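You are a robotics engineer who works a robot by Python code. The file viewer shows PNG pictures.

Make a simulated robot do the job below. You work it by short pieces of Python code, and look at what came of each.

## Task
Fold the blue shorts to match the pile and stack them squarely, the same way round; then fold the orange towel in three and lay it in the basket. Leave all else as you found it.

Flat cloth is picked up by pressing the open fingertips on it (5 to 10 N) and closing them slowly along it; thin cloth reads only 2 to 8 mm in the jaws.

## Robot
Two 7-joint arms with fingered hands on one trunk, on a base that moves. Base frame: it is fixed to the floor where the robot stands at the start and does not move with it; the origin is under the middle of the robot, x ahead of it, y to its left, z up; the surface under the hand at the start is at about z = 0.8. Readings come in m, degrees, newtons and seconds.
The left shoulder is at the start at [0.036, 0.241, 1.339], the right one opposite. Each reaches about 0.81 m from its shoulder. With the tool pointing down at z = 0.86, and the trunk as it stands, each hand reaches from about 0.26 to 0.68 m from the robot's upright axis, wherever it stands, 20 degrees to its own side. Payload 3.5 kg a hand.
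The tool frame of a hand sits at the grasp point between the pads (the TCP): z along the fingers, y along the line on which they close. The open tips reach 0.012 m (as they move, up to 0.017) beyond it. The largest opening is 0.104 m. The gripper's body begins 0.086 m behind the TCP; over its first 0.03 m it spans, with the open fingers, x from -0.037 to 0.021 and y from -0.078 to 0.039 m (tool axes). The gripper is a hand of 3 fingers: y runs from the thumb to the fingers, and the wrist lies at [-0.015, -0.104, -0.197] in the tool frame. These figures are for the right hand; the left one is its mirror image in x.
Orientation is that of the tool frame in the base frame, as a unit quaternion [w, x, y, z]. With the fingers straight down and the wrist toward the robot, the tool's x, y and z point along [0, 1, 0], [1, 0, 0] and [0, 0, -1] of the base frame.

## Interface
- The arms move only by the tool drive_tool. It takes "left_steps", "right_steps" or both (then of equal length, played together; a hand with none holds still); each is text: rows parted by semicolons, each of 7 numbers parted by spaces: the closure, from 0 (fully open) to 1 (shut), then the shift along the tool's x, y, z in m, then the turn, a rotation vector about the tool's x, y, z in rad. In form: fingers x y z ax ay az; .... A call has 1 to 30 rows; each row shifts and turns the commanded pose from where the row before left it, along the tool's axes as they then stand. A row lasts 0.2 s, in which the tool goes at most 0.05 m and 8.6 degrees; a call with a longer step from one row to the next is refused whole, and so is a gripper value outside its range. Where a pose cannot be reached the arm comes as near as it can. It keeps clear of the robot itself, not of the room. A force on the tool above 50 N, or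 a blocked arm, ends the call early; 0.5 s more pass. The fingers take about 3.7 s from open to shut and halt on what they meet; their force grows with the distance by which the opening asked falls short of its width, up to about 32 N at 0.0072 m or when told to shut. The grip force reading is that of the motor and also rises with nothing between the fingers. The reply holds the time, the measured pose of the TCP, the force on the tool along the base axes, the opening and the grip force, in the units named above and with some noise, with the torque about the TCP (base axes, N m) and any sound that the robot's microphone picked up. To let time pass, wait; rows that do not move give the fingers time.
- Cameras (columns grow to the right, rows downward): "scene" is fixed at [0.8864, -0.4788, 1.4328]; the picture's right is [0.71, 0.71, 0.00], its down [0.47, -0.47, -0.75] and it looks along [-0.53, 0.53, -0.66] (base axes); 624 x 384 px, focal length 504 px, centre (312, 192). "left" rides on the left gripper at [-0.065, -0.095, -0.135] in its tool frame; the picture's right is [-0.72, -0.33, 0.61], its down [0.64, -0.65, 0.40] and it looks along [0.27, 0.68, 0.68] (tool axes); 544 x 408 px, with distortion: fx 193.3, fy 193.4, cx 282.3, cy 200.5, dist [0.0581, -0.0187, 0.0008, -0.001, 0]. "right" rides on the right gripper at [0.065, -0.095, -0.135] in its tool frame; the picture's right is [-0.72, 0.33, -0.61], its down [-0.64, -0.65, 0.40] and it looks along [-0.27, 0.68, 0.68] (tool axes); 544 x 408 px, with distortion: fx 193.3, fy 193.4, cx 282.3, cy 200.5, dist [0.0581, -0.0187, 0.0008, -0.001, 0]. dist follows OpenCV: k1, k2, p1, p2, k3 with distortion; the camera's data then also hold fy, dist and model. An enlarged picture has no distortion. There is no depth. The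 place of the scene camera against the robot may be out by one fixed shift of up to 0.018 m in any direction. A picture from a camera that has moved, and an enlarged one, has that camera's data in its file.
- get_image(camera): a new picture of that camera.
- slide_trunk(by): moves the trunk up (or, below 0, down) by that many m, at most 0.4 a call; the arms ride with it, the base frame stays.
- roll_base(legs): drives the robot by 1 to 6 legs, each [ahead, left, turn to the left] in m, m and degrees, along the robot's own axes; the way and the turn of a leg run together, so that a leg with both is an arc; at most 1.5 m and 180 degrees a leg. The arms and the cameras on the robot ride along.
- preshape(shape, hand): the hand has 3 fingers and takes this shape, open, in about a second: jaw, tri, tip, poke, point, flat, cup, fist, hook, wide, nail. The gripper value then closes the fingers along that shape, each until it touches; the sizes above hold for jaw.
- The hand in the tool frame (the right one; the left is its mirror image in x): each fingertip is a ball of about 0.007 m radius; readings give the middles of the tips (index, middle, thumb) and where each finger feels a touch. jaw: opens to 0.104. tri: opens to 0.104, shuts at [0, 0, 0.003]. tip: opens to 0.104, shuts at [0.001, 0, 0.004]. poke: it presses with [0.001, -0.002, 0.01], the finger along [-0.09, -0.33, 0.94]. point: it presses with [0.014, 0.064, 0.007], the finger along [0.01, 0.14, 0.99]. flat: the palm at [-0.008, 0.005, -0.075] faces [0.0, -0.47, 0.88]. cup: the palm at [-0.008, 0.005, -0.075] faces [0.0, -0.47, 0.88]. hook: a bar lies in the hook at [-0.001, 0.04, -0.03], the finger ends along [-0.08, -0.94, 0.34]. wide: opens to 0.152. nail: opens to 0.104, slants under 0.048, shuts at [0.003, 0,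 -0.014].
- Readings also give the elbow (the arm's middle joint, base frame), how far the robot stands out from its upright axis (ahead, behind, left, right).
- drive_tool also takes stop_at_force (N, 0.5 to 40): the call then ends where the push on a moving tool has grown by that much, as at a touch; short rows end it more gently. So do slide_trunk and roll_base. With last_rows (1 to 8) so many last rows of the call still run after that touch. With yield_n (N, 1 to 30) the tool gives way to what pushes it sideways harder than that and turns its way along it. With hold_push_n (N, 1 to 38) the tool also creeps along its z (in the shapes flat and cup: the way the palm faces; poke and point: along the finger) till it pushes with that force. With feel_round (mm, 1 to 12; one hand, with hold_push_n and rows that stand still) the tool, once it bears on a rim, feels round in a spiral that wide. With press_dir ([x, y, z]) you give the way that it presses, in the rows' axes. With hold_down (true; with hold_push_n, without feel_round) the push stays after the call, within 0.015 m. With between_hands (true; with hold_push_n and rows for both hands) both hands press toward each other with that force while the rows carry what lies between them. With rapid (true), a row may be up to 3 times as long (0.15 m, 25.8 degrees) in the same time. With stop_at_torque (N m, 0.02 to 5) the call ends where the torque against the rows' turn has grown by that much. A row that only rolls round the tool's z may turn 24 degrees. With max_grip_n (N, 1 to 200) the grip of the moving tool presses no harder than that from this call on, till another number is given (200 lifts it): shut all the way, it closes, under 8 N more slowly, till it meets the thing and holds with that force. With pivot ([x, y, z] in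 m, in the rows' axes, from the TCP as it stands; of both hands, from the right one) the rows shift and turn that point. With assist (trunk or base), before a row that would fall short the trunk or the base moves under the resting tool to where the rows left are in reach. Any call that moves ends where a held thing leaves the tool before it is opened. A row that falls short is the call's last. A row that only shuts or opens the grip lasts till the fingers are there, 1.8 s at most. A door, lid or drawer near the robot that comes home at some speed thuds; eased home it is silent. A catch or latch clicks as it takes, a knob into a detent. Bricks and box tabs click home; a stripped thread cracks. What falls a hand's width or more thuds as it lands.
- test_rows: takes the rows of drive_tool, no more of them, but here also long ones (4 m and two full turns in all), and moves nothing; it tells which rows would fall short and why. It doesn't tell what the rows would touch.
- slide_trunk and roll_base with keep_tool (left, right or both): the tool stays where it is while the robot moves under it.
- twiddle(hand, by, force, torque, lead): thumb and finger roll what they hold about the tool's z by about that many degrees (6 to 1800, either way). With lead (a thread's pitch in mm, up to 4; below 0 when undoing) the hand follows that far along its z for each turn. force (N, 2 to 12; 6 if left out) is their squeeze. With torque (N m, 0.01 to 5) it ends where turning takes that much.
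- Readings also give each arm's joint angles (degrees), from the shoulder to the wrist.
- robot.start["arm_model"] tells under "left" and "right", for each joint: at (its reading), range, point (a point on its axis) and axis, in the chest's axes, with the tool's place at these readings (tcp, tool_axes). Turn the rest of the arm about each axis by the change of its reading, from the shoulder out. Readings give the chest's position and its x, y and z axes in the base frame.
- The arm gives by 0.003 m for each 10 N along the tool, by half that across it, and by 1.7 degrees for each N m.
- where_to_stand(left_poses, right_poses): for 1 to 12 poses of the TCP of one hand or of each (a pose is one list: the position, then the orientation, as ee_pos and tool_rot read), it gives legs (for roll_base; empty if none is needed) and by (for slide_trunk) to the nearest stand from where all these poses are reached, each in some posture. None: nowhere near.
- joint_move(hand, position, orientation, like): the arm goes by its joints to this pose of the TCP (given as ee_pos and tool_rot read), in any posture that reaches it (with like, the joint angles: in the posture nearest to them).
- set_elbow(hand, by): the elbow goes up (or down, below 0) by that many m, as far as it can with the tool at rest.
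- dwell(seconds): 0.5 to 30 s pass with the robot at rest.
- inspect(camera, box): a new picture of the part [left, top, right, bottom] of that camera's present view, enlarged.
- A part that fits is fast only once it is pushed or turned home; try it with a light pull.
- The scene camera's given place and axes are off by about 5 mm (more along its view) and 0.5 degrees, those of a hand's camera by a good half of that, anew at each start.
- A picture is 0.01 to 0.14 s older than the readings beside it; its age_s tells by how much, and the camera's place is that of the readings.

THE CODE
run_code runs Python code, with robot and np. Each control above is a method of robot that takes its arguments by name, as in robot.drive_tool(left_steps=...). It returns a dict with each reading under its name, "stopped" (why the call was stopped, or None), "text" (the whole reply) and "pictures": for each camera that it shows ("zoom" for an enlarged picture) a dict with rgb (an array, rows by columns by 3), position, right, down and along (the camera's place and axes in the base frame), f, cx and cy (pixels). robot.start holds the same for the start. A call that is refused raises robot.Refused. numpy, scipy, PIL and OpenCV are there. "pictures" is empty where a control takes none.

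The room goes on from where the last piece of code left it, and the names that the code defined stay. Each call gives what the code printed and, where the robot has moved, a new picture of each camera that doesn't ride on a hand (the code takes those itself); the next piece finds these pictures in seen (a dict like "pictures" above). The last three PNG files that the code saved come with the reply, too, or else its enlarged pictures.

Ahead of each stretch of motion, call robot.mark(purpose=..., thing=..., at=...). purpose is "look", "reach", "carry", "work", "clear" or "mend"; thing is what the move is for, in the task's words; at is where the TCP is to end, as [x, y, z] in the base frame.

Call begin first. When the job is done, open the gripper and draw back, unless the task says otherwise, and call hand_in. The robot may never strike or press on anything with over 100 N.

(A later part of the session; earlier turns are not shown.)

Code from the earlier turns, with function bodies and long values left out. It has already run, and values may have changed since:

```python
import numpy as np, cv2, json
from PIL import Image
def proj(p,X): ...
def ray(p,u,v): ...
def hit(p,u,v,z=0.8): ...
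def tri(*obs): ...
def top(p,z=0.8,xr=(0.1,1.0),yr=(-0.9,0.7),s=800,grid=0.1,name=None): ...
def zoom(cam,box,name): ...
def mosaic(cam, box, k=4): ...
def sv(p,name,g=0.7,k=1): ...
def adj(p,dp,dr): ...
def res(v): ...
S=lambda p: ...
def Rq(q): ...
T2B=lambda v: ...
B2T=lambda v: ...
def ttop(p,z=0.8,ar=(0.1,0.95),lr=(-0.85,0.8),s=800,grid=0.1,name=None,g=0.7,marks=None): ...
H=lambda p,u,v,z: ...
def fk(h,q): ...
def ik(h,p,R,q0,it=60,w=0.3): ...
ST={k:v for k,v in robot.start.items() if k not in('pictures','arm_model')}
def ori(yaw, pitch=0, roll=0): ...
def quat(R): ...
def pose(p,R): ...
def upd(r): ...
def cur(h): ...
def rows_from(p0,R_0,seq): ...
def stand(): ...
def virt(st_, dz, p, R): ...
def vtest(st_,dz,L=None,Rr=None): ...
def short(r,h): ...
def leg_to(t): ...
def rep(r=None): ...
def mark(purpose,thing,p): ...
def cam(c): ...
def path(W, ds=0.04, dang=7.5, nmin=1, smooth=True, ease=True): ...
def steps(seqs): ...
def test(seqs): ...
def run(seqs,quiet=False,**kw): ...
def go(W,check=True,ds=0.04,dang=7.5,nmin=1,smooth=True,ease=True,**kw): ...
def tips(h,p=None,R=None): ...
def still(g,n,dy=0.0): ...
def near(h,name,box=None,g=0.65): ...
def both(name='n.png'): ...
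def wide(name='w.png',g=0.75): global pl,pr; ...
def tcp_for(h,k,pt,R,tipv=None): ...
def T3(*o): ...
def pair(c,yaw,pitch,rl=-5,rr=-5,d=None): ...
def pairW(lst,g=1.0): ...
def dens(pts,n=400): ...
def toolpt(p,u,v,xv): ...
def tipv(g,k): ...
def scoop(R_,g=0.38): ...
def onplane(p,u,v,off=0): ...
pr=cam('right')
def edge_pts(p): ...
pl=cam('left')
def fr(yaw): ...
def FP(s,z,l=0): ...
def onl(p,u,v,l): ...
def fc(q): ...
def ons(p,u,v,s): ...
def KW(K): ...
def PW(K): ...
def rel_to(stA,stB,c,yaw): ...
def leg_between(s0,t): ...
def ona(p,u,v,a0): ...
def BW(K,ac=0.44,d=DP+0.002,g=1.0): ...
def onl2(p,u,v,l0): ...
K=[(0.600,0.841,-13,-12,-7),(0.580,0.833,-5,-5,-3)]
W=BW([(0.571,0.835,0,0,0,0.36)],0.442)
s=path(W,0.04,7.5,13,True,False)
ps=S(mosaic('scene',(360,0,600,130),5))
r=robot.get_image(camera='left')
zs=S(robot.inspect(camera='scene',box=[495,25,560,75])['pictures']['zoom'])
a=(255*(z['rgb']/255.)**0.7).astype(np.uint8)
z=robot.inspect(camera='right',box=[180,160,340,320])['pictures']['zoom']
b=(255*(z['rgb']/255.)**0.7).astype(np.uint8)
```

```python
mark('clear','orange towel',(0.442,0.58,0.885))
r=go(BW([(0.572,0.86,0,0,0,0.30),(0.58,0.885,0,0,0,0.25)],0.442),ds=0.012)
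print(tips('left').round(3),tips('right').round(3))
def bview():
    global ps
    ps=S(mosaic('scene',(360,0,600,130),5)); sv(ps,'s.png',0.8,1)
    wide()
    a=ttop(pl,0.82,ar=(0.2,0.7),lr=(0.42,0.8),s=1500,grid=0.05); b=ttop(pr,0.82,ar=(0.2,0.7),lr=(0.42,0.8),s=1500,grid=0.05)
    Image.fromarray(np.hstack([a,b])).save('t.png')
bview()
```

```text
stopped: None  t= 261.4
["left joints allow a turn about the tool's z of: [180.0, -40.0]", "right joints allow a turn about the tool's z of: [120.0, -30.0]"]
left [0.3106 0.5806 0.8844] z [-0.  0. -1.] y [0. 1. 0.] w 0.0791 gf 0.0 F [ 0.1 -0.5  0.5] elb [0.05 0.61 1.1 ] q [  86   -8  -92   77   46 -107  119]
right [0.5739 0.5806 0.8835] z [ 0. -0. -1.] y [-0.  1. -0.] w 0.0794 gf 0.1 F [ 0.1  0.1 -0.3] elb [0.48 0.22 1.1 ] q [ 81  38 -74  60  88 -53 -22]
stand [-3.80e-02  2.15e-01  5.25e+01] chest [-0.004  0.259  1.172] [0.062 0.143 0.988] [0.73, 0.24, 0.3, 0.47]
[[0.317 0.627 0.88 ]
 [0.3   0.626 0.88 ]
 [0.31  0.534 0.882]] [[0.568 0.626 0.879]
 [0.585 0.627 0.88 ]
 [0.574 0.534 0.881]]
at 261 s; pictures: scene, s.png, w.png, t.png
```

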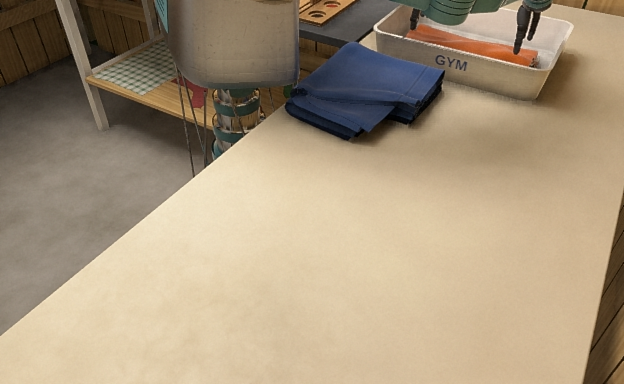

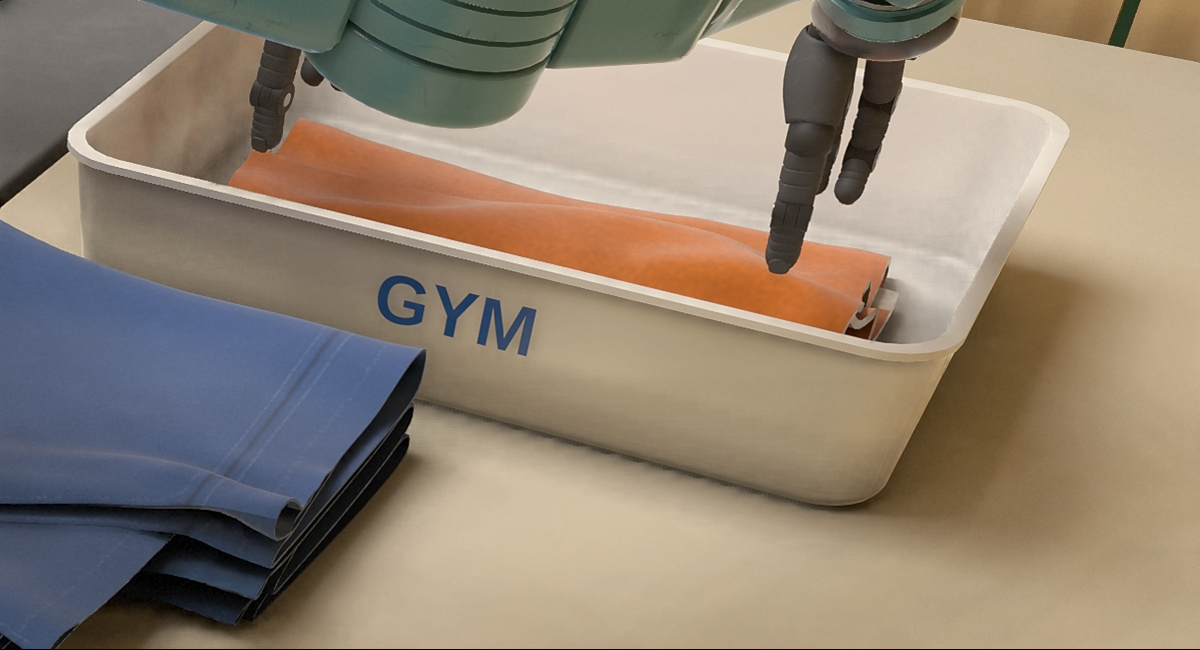

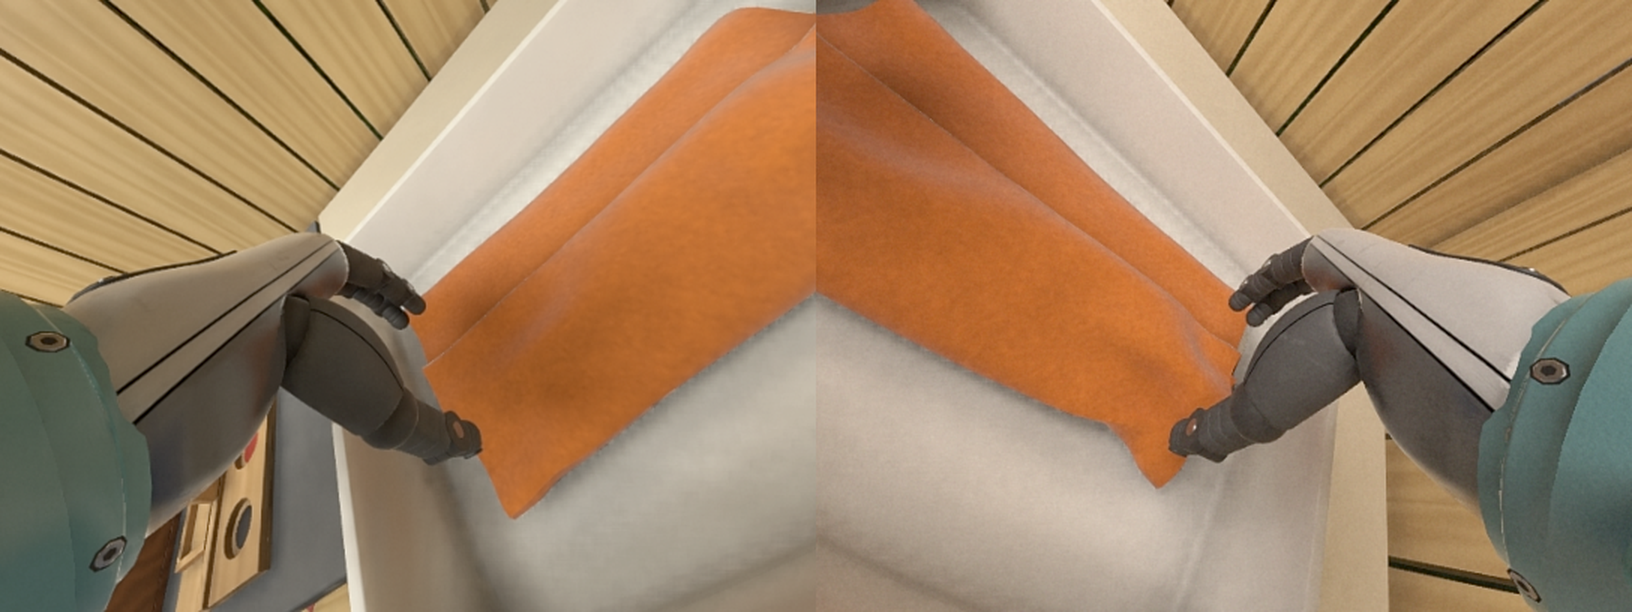

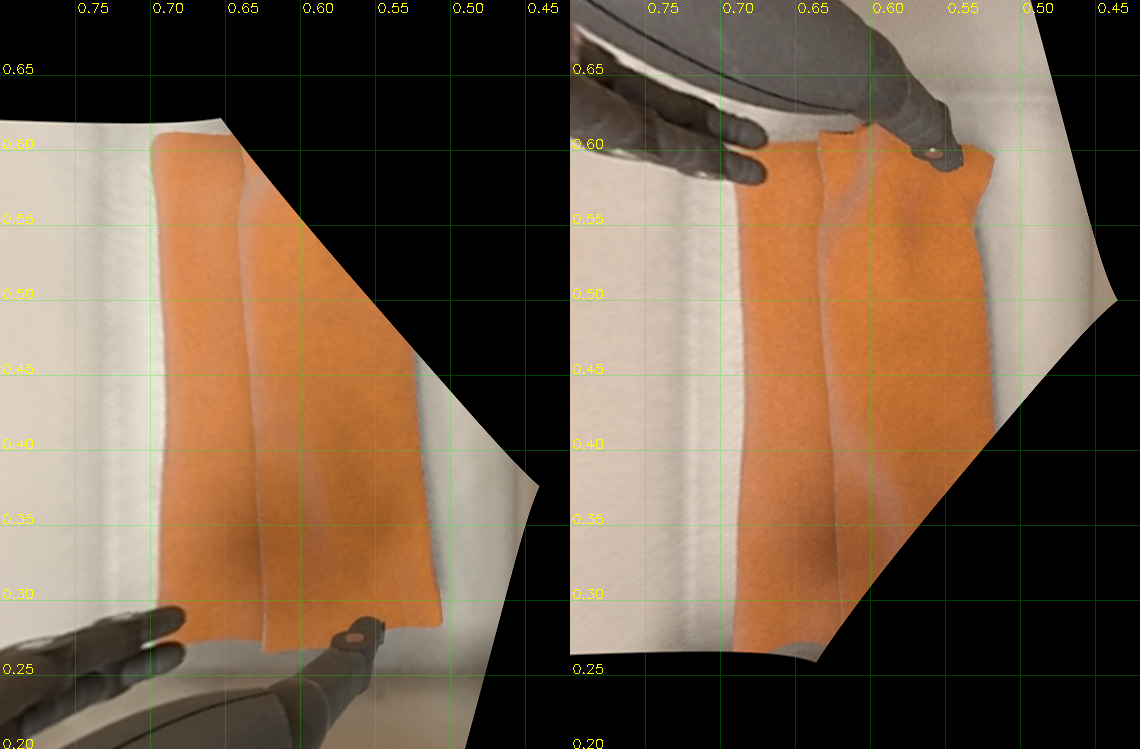

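```python
mark('mend','orange towel',(0.442,0.616,0.826))
W=BW([(0.605,0.875,0,0,0,0.39),(0.617,0.852,0,0,0,0.39),(0.617,0.832,0,0,0,0.39)],0.442,0.235)
r=go(W,ds=0.01)
tx=still(0.39,6)
r=robot.drive_tool(left_steps=tx,right_steps=tx,hold_push_n=3.5); rep(r)
print(tips('left').round(3),tips('right').round(3))
bview()
```

```text
stopped: None  t= 263.7
["left joints allow a turn about the tool's z of: [90.0, -30.0]", "right joints allow a turn about the tool's z of: [100.0, -10.0]"]
left [0.3247 0.6169 0.8325] z [ 0.01 -0.   -1.  ] y [-0.01  1.   -0.  ] w 0.064 gf 0.1 F [0.5 0.8 1.3] elb [0.05 0.6  1.08] q [ 82  -9 -96  66  42 -96 116]
right [0.5589 0.617  0.8327] z [ 0. -0. -1.] y [-0.  1. -0.] w 0.064 gf 0.1 F [0.  0.1 0.9] elb [0.45 0.27 1.08] q [ 78  28 -72  46  88 -48 -28]
stand [-3.80e-02  2.15e-01  5.25e+01] chest [-0.004  0.259  1.173] [0.062 0.142 0.988] [0.75, 0.24, 0.3, 0.42]
stopped: None  t= 265.3
["left joints allow a turn about the tool's z of: [90.0, -30.0]", "right joints allow a turn about the tool's z of: [100.0, -10.0]"]
left [0.3245 0.6174 0.8291] z [ 0.01 -0.   -1.  ] y [-0.01  1.   -0.  ] w 0.0624 gf 0.0 F [0.3 0.5 2.3] elb [0.05 0.6  1.08] q [ 82  -9 -96  65  42 -96 115]
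right [0.559  0.6166 0.8295] z [ 0. -0. -1.] y [-0.  1. -0.] w 0.0637 gf 0.2 F [-0.   0.3  2.4] elb [0.45 0.27 1.07] q [ 77  27 -72  46  88 -48 -28]
stand [-3.80e-02  2.15e-01  5.25e+01] chest [-0.004  0.259  1.173] [0.062 0.142 0.988] [0.75, 0.24, 0.3, 0.42]
[[0.33  0.657 0.826]
 [0.314 0.657 0.825]
 [0.324 0.578 0.826]] [[0.553 0.655 0.825]
 [0.57  0.656 0.825]
 [0.559 0.578 0.826]]
at 265 s; pictures: scene, s.png, w.png, t.png
```

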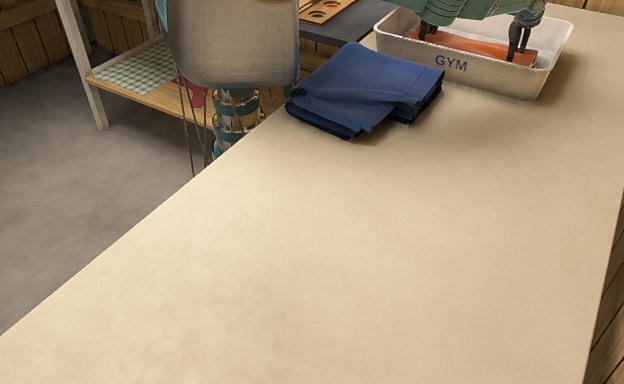

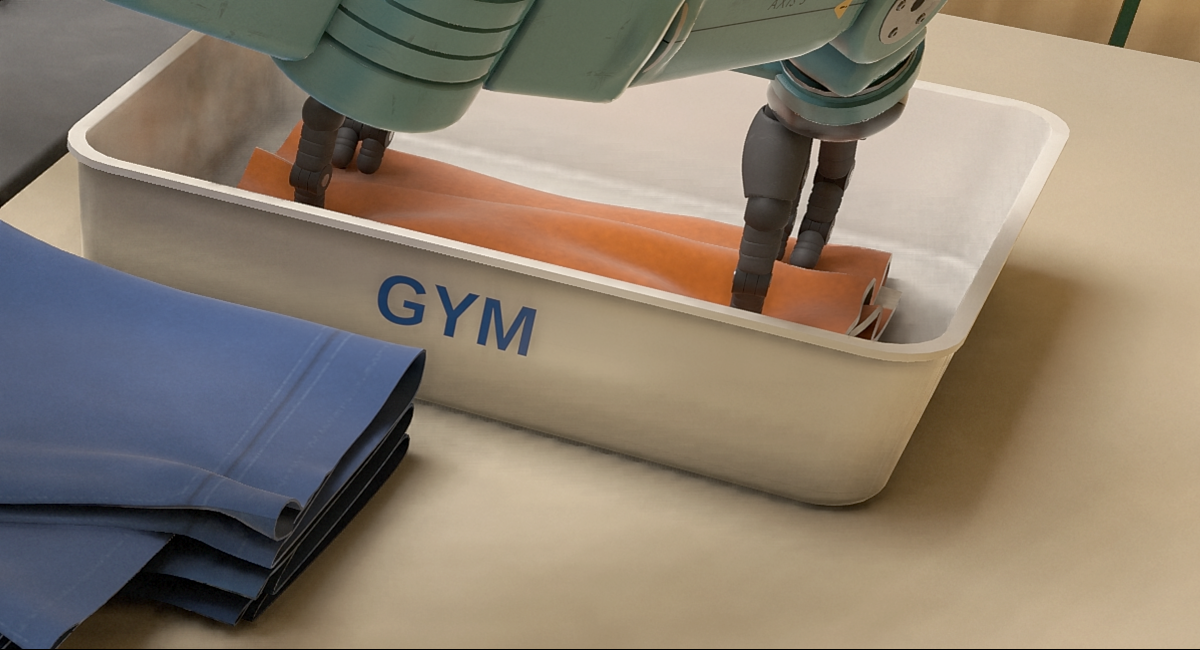

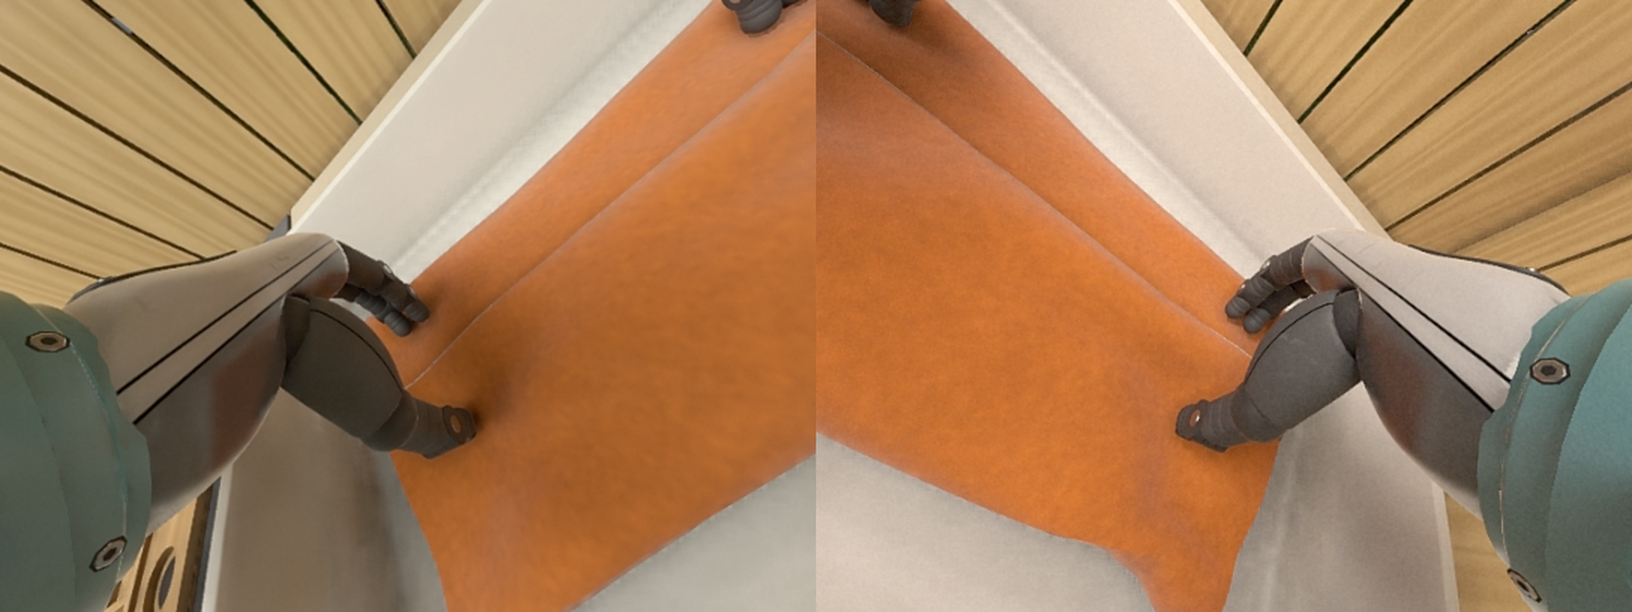

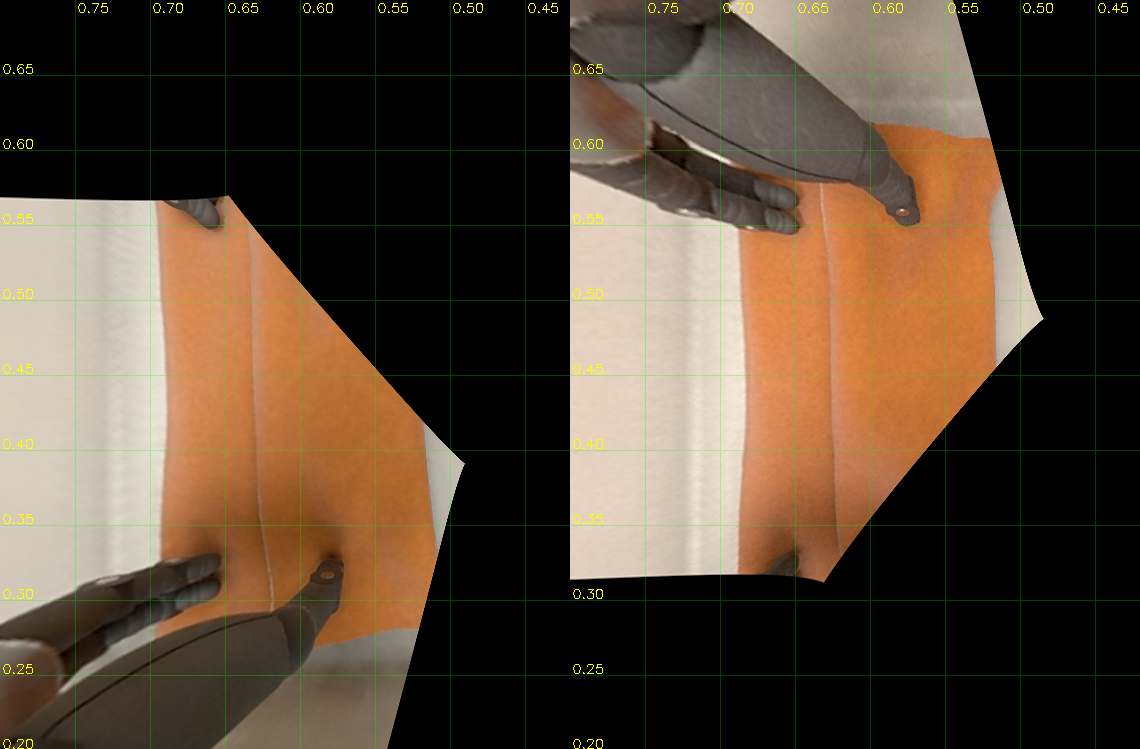

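```python
mark('mend','orange towel',(0.442,0.616,0.825))
W=BW([(0.617,0.8268,-1.5,-1.5,0,0.39)],0.442,0.235)
s1=path(W,0.04,7.5,2,True,False)
W=BW([(0.617,0.8268,-1.5,-1.5,0,0.39),(0.616,0.825,-1,-1,0,0.0)],0.442,0.235)
seq={}
for h in W:
    (g0,p0,R0_),(g1,p1,R1_)=W[h]
    seq[h]=s1[h]+[(g0+(g1-g0)*u,p0+(p1-p0)*u,R1_) for u in np.linspace(0,1,10)[1:]]
r=run(seq)
r=robot.dwell(seconds=0.5); rep(r)
print(tips('left').round(3),tips('right').round(3))
bview()
```

```text
stopped: None  t= 277.7
["left joints allow a turn about the tool's z of: [90.0, -20.0]", "right joints allow a turn about the tool's z of: [100.0, -10.0]"]
left [0.3246 0.6155 0.8253] z [-0.01 -0.02 -1.  ] y [ 0.    1.   -0.02] w 0.0899 gf 0.1 F [-0.4  0.2  1.2] elb [0.05 0.6  1.08] q [ 81  -9 -96  64  42 -95 114]
right [0.5598 0.6167 0.8256] z [-0.   -0.01 -1.  ] y [ 0.    1.   -0.01] w 0.0888 gf 0.1 F [0.4 0.9 3.4] elb [0.45 0.27 1.07] q [ 77  26 -72  43  88 -49 -30]
stand [-3.80e-02  2.15e-01  5.25e+01] chest [-0.004  0.259  1.173] [0.062 0.142 0.988] [0.76, 0.24, 0.3, 0.42]
stopped: None  t= 278.3
left [0.3245 0.6155 0.8253] z [-0.01 -0.02 -1.  ] y [-0.    1.   -0.02] w 0.0899 gf 0.0 F [-0.4  0.   1.2] elb [0.05 0.6  1.08] q [ 81  -9 -96  64  42 -95 114]
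right [0.56   0.6169 0.8257] z [-0.   -0.01 -1.  ] y [ 0.01  1.   -0.01] w 0.0894 gf 0.0 F [0.5 0.6 3.6] elb [0.45 0.27 1.07] q [ 77  26 -72  43  88 -49 -29]
stand [-3.80e-02  2.15e-01  5.25e+01] chest [-0.004  0.259  1.173] [0.062 0.142 0.988] [0.76, 0.24, 0.3, 0.42]
[[0.331 0.673 0.822]
 [0.314 0.675 0.821]
 [0.326 0.561 0.825]] [[0.555 0.665 0.82 ]
 [0.571 0.676 0.821]
 [0.558 0.562 0.826]]
at 280 s; pictures: scene, s.png, w.png, t.png
```

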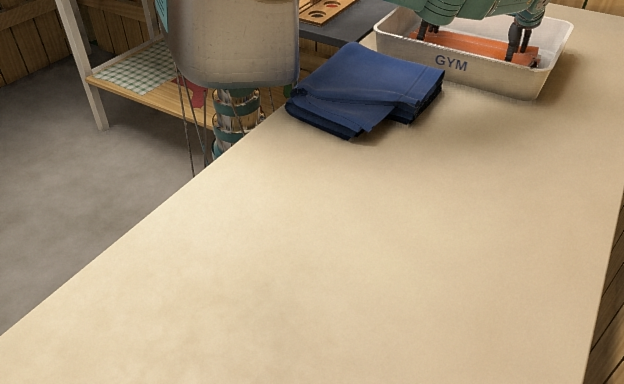

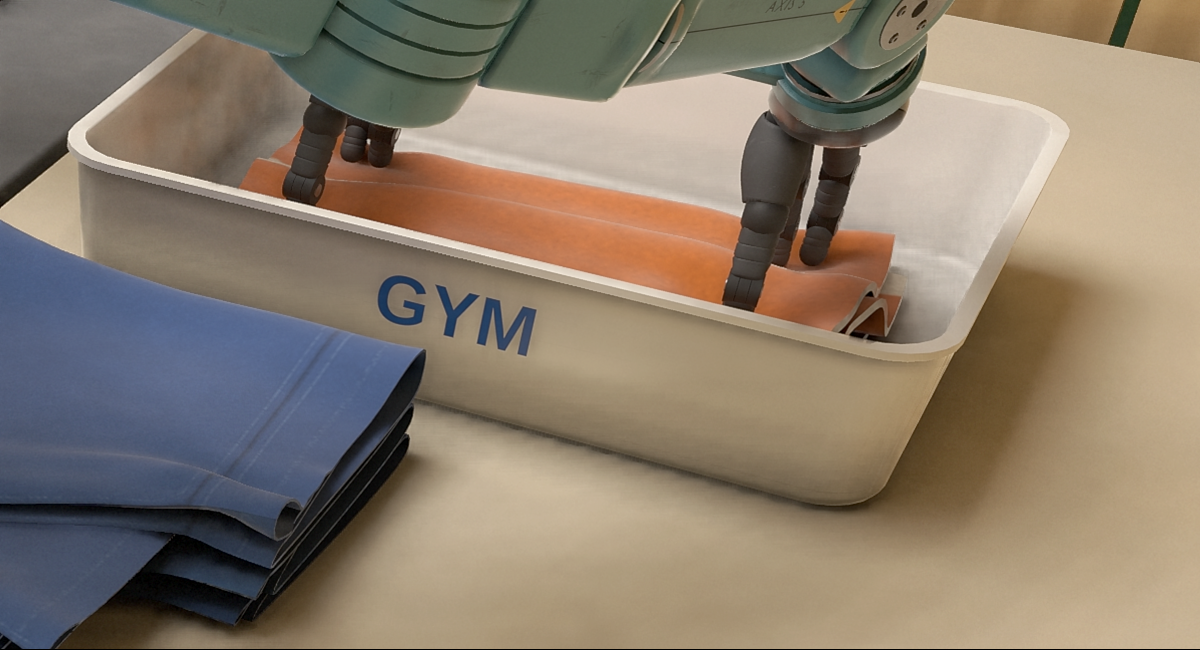

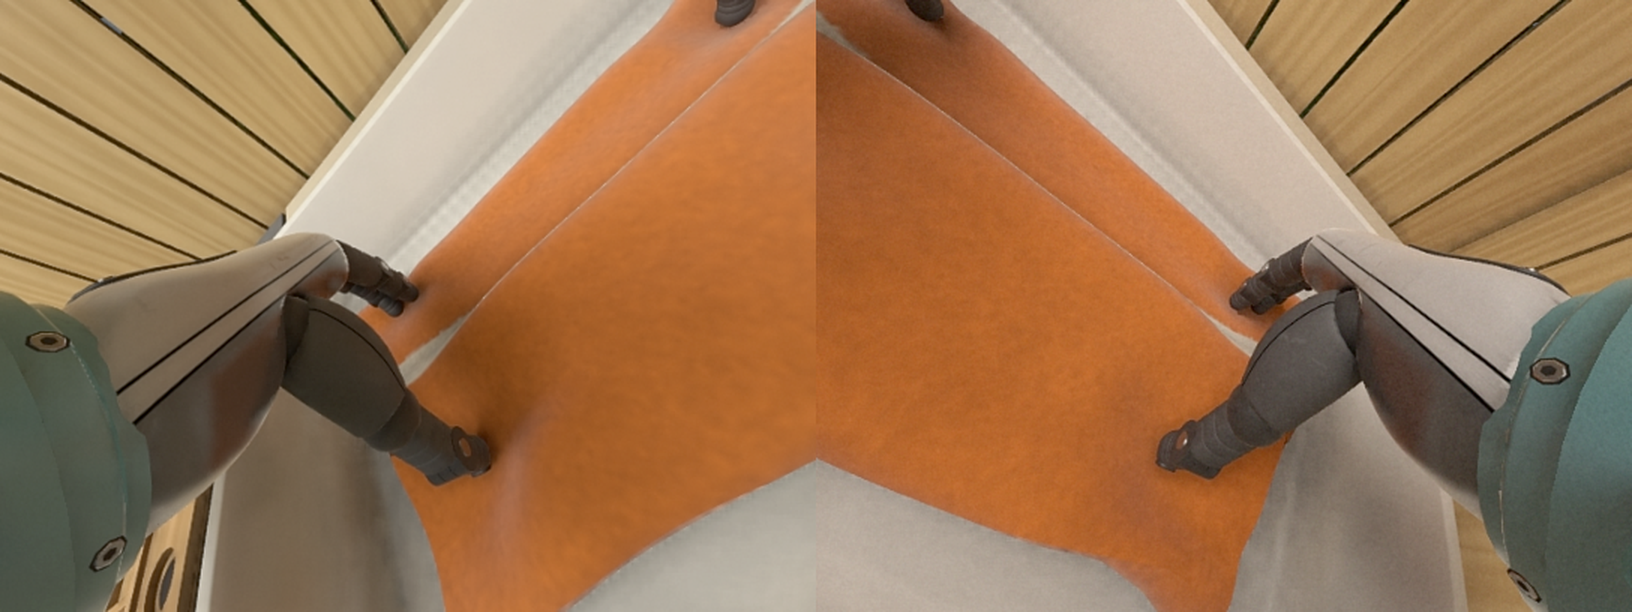

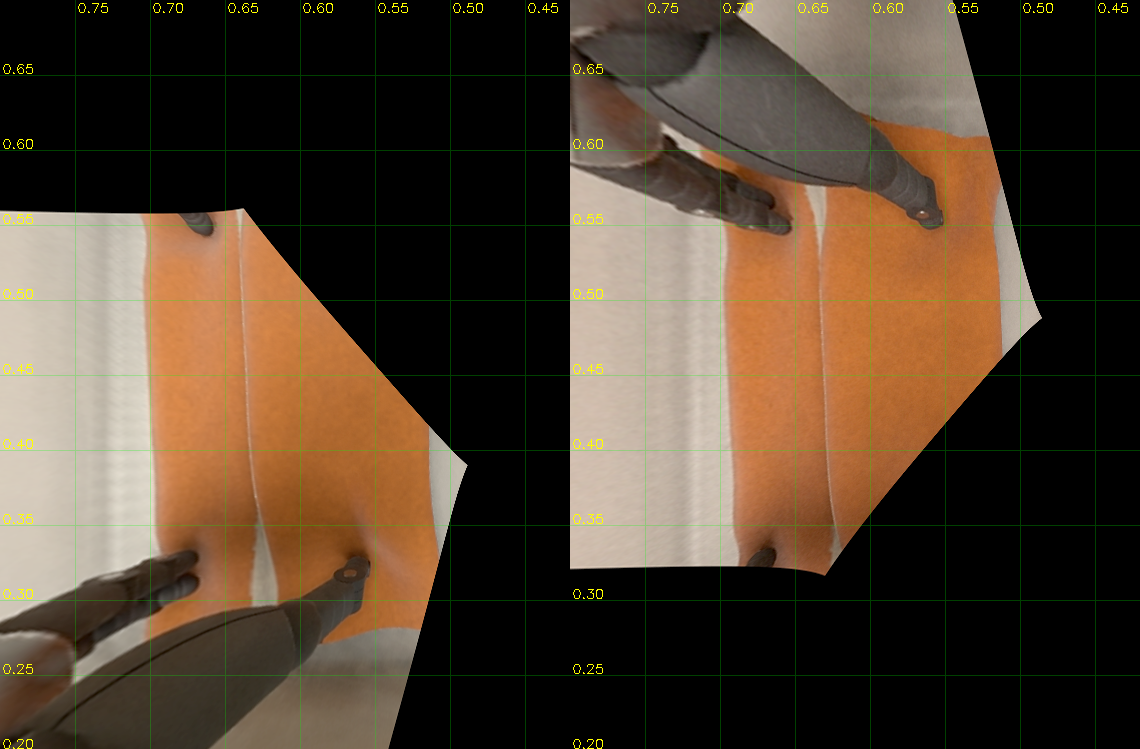

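```python
print(ST['left_fingertips'],ST['right_fingertips'])
Rp=ori(90,9)
W={}
for h in ('left','right'):
    tv=np.array(ST[h+'_fingertips'][2]); t0=tips(h)[2]
    W[h]=[(0.0,np.array([t0[0],0.559,0.8205])-Rp@tv,Rp),(0.0,np.array([t0[0],0.545,0.820])-Rp@tv,Rp),(0.0,np.array([t0[0],0.531,0.820])-Rp@tv,Rp)]
mark('mend','orange towel',(W['left'][-1][1]+W['right'][-1][1])/2)
r=go(W,ds=0.006,dang=3,smooth=False)
print(tips('left').round(3),tips('right').round(3))
bview()
```

```text
[[-0.0062, 0.0576, 0.0027], [0.01, 0.0594, 0.0039], [-0.0012, -0.0548, 0.0011]] [[0.0051, 0.0477, 0.0051], [-0.0111, 0.0591, 0.0041], [0.0017, -0.0548, 0.0008]]
stopped: None  t= 282.5
["left joints allow a turn about the tool's z of: [110.0, -20.0]", "right joints allow a turn about the tool's z of: [0.0, -30.0]"]
left [0.3245 0.5855 0.831 ] z [ 0.01  0.15 -0.99] y [-0.    0.99  0.15] w 0.0894 gf 0.1 F [0.2 0.8 3.3] elb [0.06 0.57 1.06] q [  76  -14  -95   67   29 -105  118]
right [0.5591 0.5848 0.8302] z [-0.    0.15 -0.99] y [-0.    0.99  0.15] w 0.0902 gf 0.1 F [0.6 1.8 4.1] elb [0.47 0.2  1.06] q [ 70  40 -68  64  89 -40 -27]
stand [-3.80e-02  2.15e-01  5.25e+01] chest [-0.004  0.259  1.173] [0.062 0.142 0.988] [0.73, 0.24, 0.3, 0.48]
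[[0.331 0.643 0.837]
 [0.314 0.644 0.836]
 [0.327 0.533 0.822]] [[0.553 0.643 0.836]
 [0.57  0.644 0.835]
 [0.557 0.534 0.82 ]]
at 284 s; pictures: scene, s.png, w.png, t.png
```

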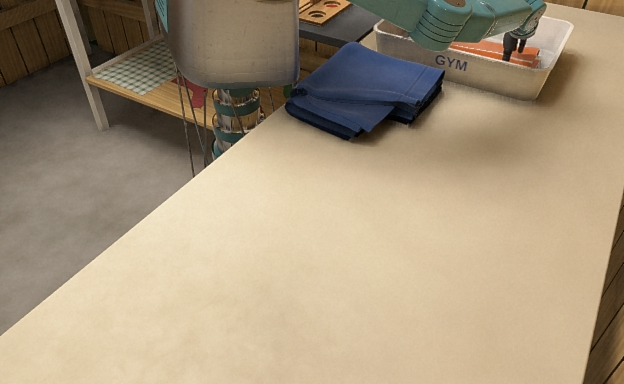

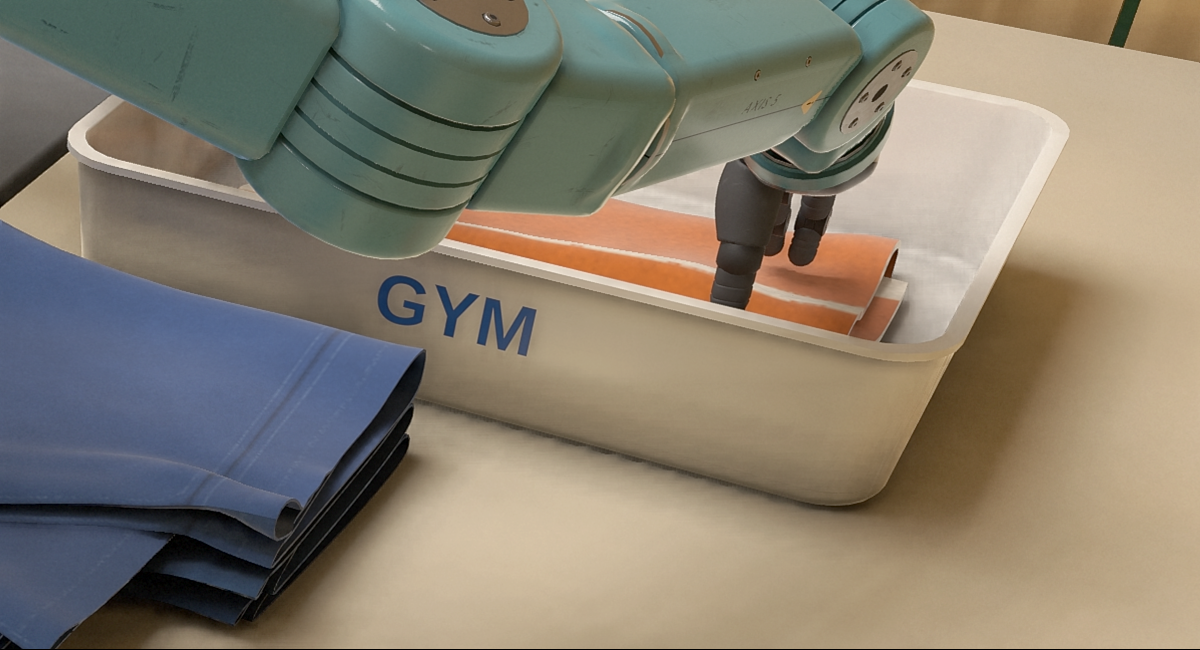

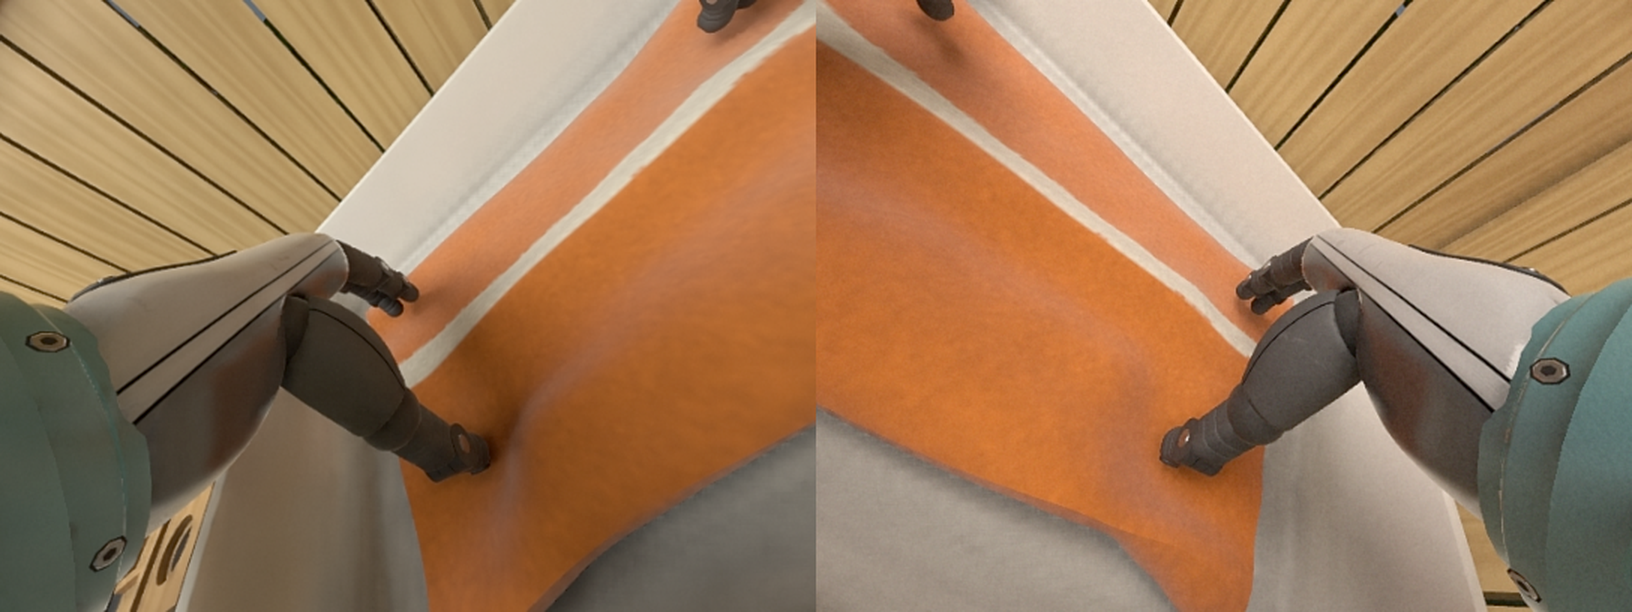

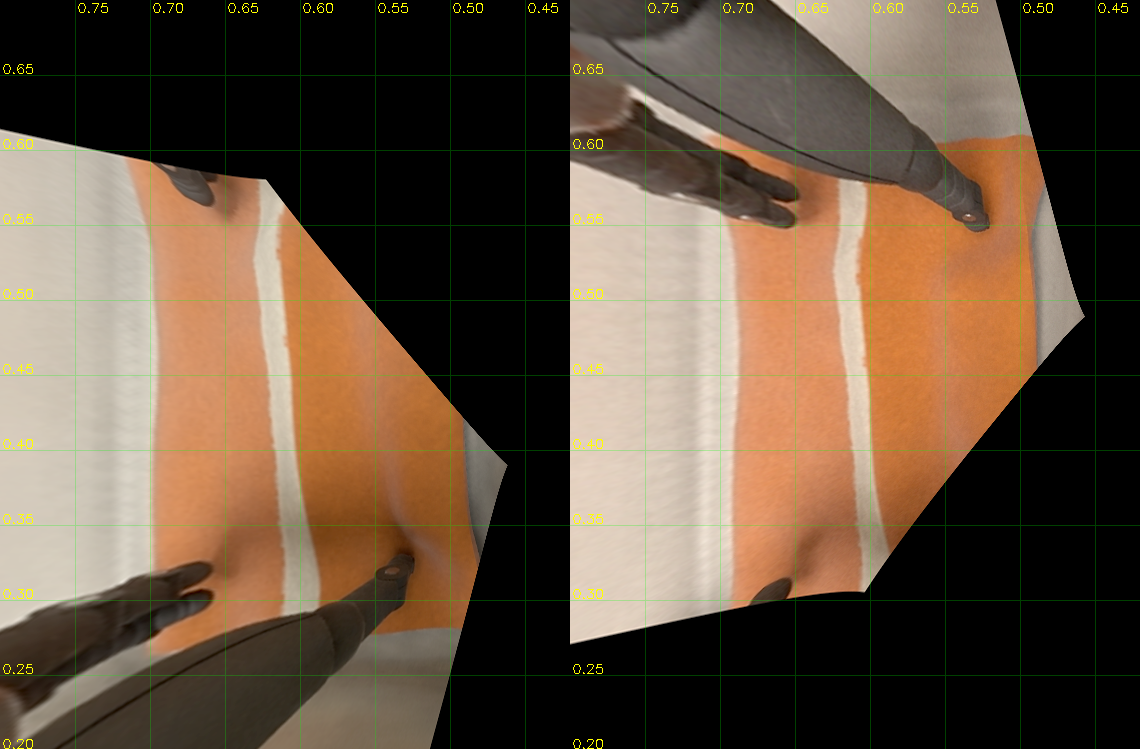

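```python
mark('clear','orange towel',(0.445,0.56,0.93))
W=BW([(0.586,0.86,8,8,0,0.0),(0.56,0.925,0,0,0,0.0)],0.445,0.245)
r=go(W,ds=0.018,dang=4)
bview()
```

```text
stopped: None  t= 286.0
["left joints allow a turn about the tool's z of: [180.0, -30.0]", "right joints allow a turn about the tool's z of: [140.0, -40.0]"]
left [0.3226 0.5595 0.9232] z [-0.01  0.   -1.  ] y [0. 1. 0.] w 0.0959 gf 0.2 F [-0.3  0.2  0.5] elb [0.06 0.59 1.12] q [  90  -12  -89   76   49 -111  119]
right [0.5667 0.5594 0.9221] z [ 0.    0.01 -1.  ] y [0.   1.   0.01] w 0.0972 gf 0.1 F [ 0.6  0.2 -0.4] elb [0.49 0.19 1.11] q [ 82  44 -70  71  85 -57 -16]
stand [-3.80e-02  2.15e-01  5.25e+01] chest [-0.004  0.259  1.173] [0.062 0.142 0.988] [0.71, 0.24, 0.3, 0.5]
at 288 s; pictures: scene, s.png, w.png, t.png
```

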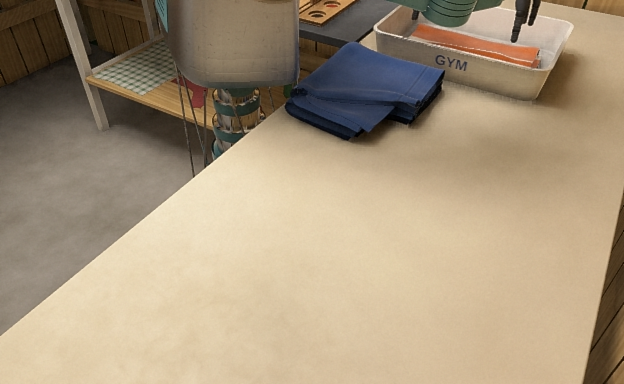

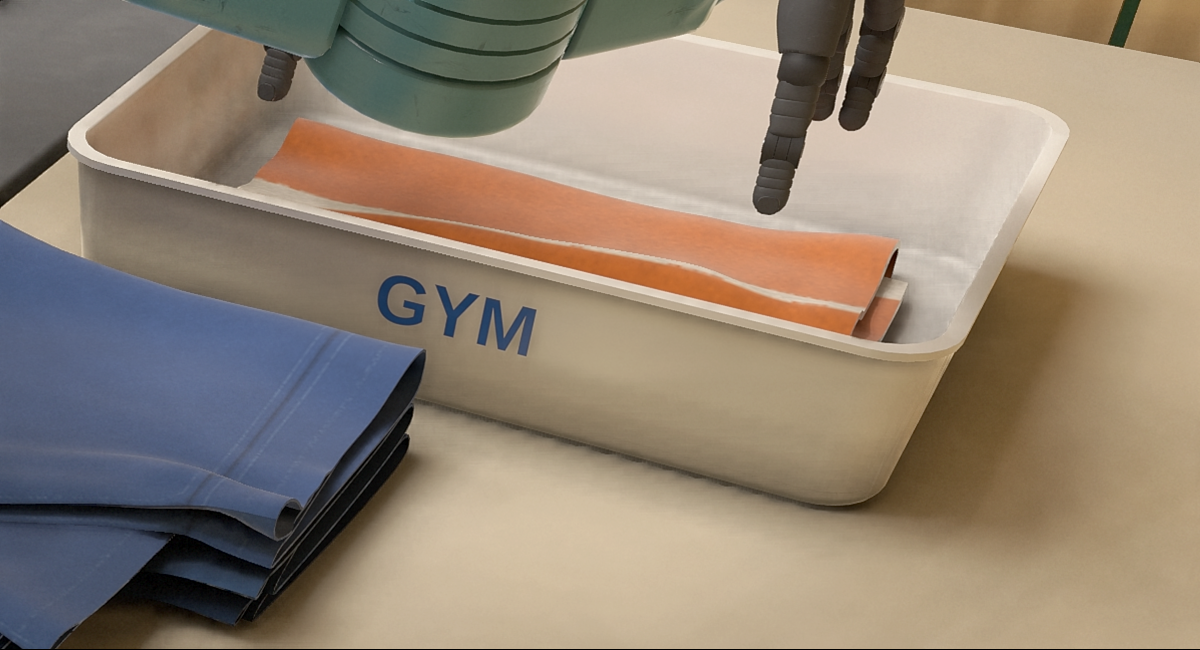

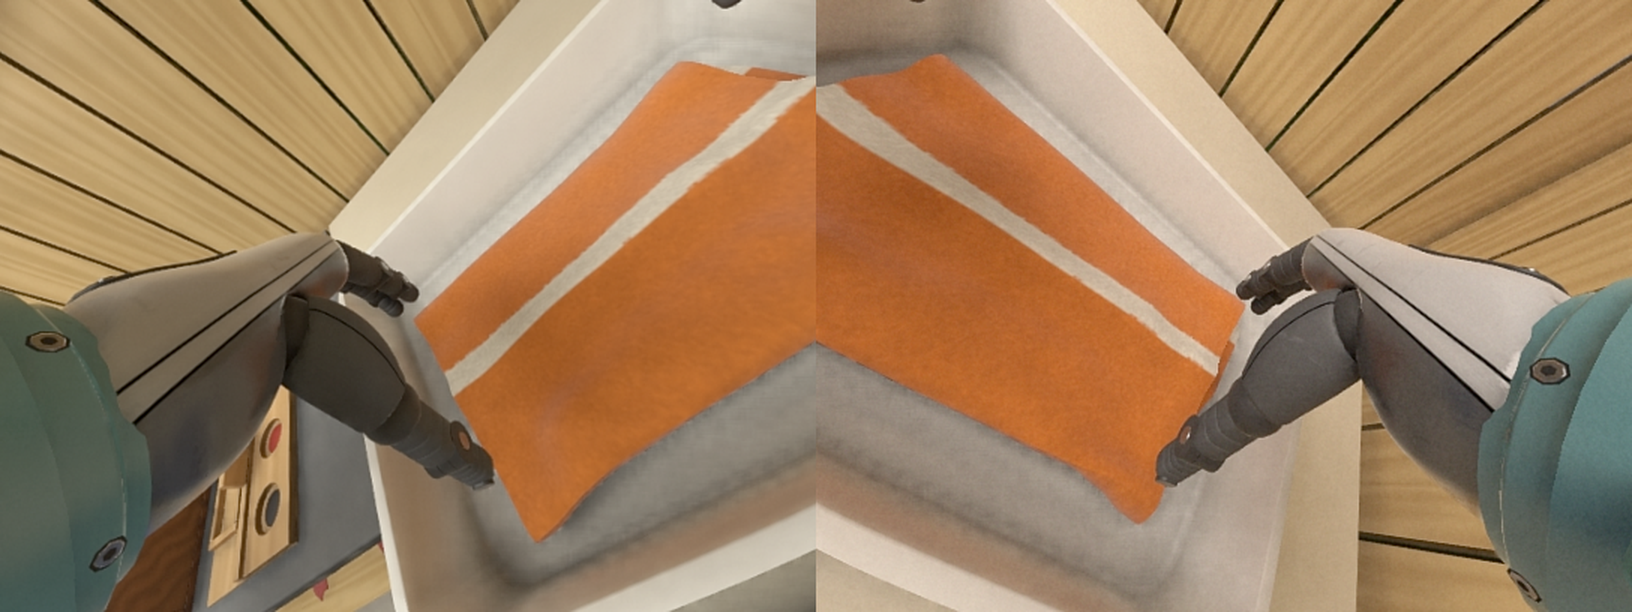

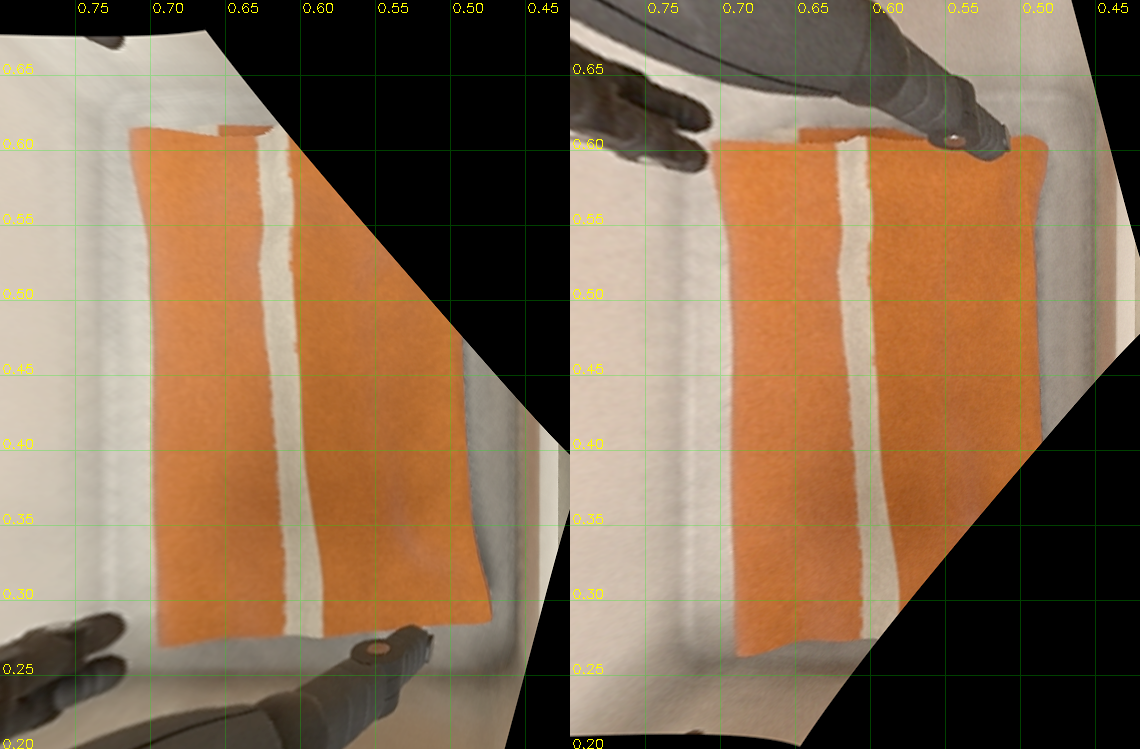

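```python
def zz(c,box,g=0.6):
    z=robot.inspect(camera=c,box=box)['pictures']['zoom']; return z,(255*(z['rgb']/255.)**g).astype(np.uint8)
z1,a=zz('left',[320,270,460,375]); z2,b=zz('right',[120,260,260,365])
z3,c=zz('left',[420,200,544,293]); z4,d=zz('right',[0,205,124,298])
Image.fromarray(np.vstack([np.hstack([a,b]),np.hstack([c,d])])).resize((1500,1125),Image.LANCZOS).save('z.png')
zs=S(robot.inspect(camera='scene',box=[495,35,555,75])['pictures']['zoom']); sv(zs,'z2.png',0.7,1.8)
# heights along the stripe's edges from two views
def edge_l(p,z):
    im=ttop(p,z,ar=(0.28,0.6),lr=(0.56,0.66),s=2000,grid=0,g=1).astype(float)
    m=(im[...,2]/(im[...,0]+1)>0.6)&(im.sum(-1)>150)
    out=[]
    for a0 in np.arange(0.30,0.6,0.04):
        r_=int((0.6-a0)*2000); idx=np.where(m[r_])[0]
        out.append((0.66-idx.min()/2000,0.66-idx.max()/2000) if len(idx) else (np.nan,np.nan))
    return np.array(out)
for z in (0.815,0.825,0.835):
    print(z); print(np.c_[np.arange(0.30,0.6,0.04),edge_l(pl,z),edge_l(pr,z),edge_l(ps,z)[:,0]].round(3))
```

```text
0.815
[[0.3   0.611 0.589 0.608 0.584 0.626]
 [0.34  0.613 0.593 0.608 0.59  0.626]
 [0.38  0.617 0.6   0.612 0.596 0.632]
 [0.42  0.62  0.603 0.615 0.598 0.637]
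 [0.46  0.624 0.605 0.618 0.602 0.643]
 [0.5   0.628 0.608 0.622 0.604 0.649]
 [0.54  0.629 0.611 0.621 0.604 0.643]
 [0.58  0.63  0.609 0.624 0.606 0.643]]
0.825
[[0.3   0.606 0.584 0.601 0.58  0.604]
 [0.34  0.607 0.588 0.602 0.584 0.604]
 [0.38  0.61  0.594 0.606 0.59  0.609]
 [0.42  0.614 0.598 0.608 0.593 0.615]
 [0.46  0.617 0.6   0.612 0.596 0.621]
 [0.5   0.622 0.602 0.616 0.598 0.626]
 [0.54  0.621 0.605 0.614 0.598 0.622]
 [0.58  0.623 0.606 0.617 0.6   0.62 ]]
0.835
[[0.3   0.6   0.579 0.595 0.578 0.586]
 [0.34  0.601 0.582 0.596 0.577 0.581]
 [0.38  0.604 0.588 0.598 0.584 0.586]
 [0.42  0.608 0.592 0.602 0.588 0.593]
 [0.46  0.611 0.595 0.605 0.591 0.598]
 [0.5   0.615 0.597 0.609 0.592 0.605]
 [0.54  0.614 0.597 0.608 0.592 0.602]
 [0.58  0.618 0.6   0.61  0.595 0.599]]
at 291 s; pictures: z.png, z2.png
```

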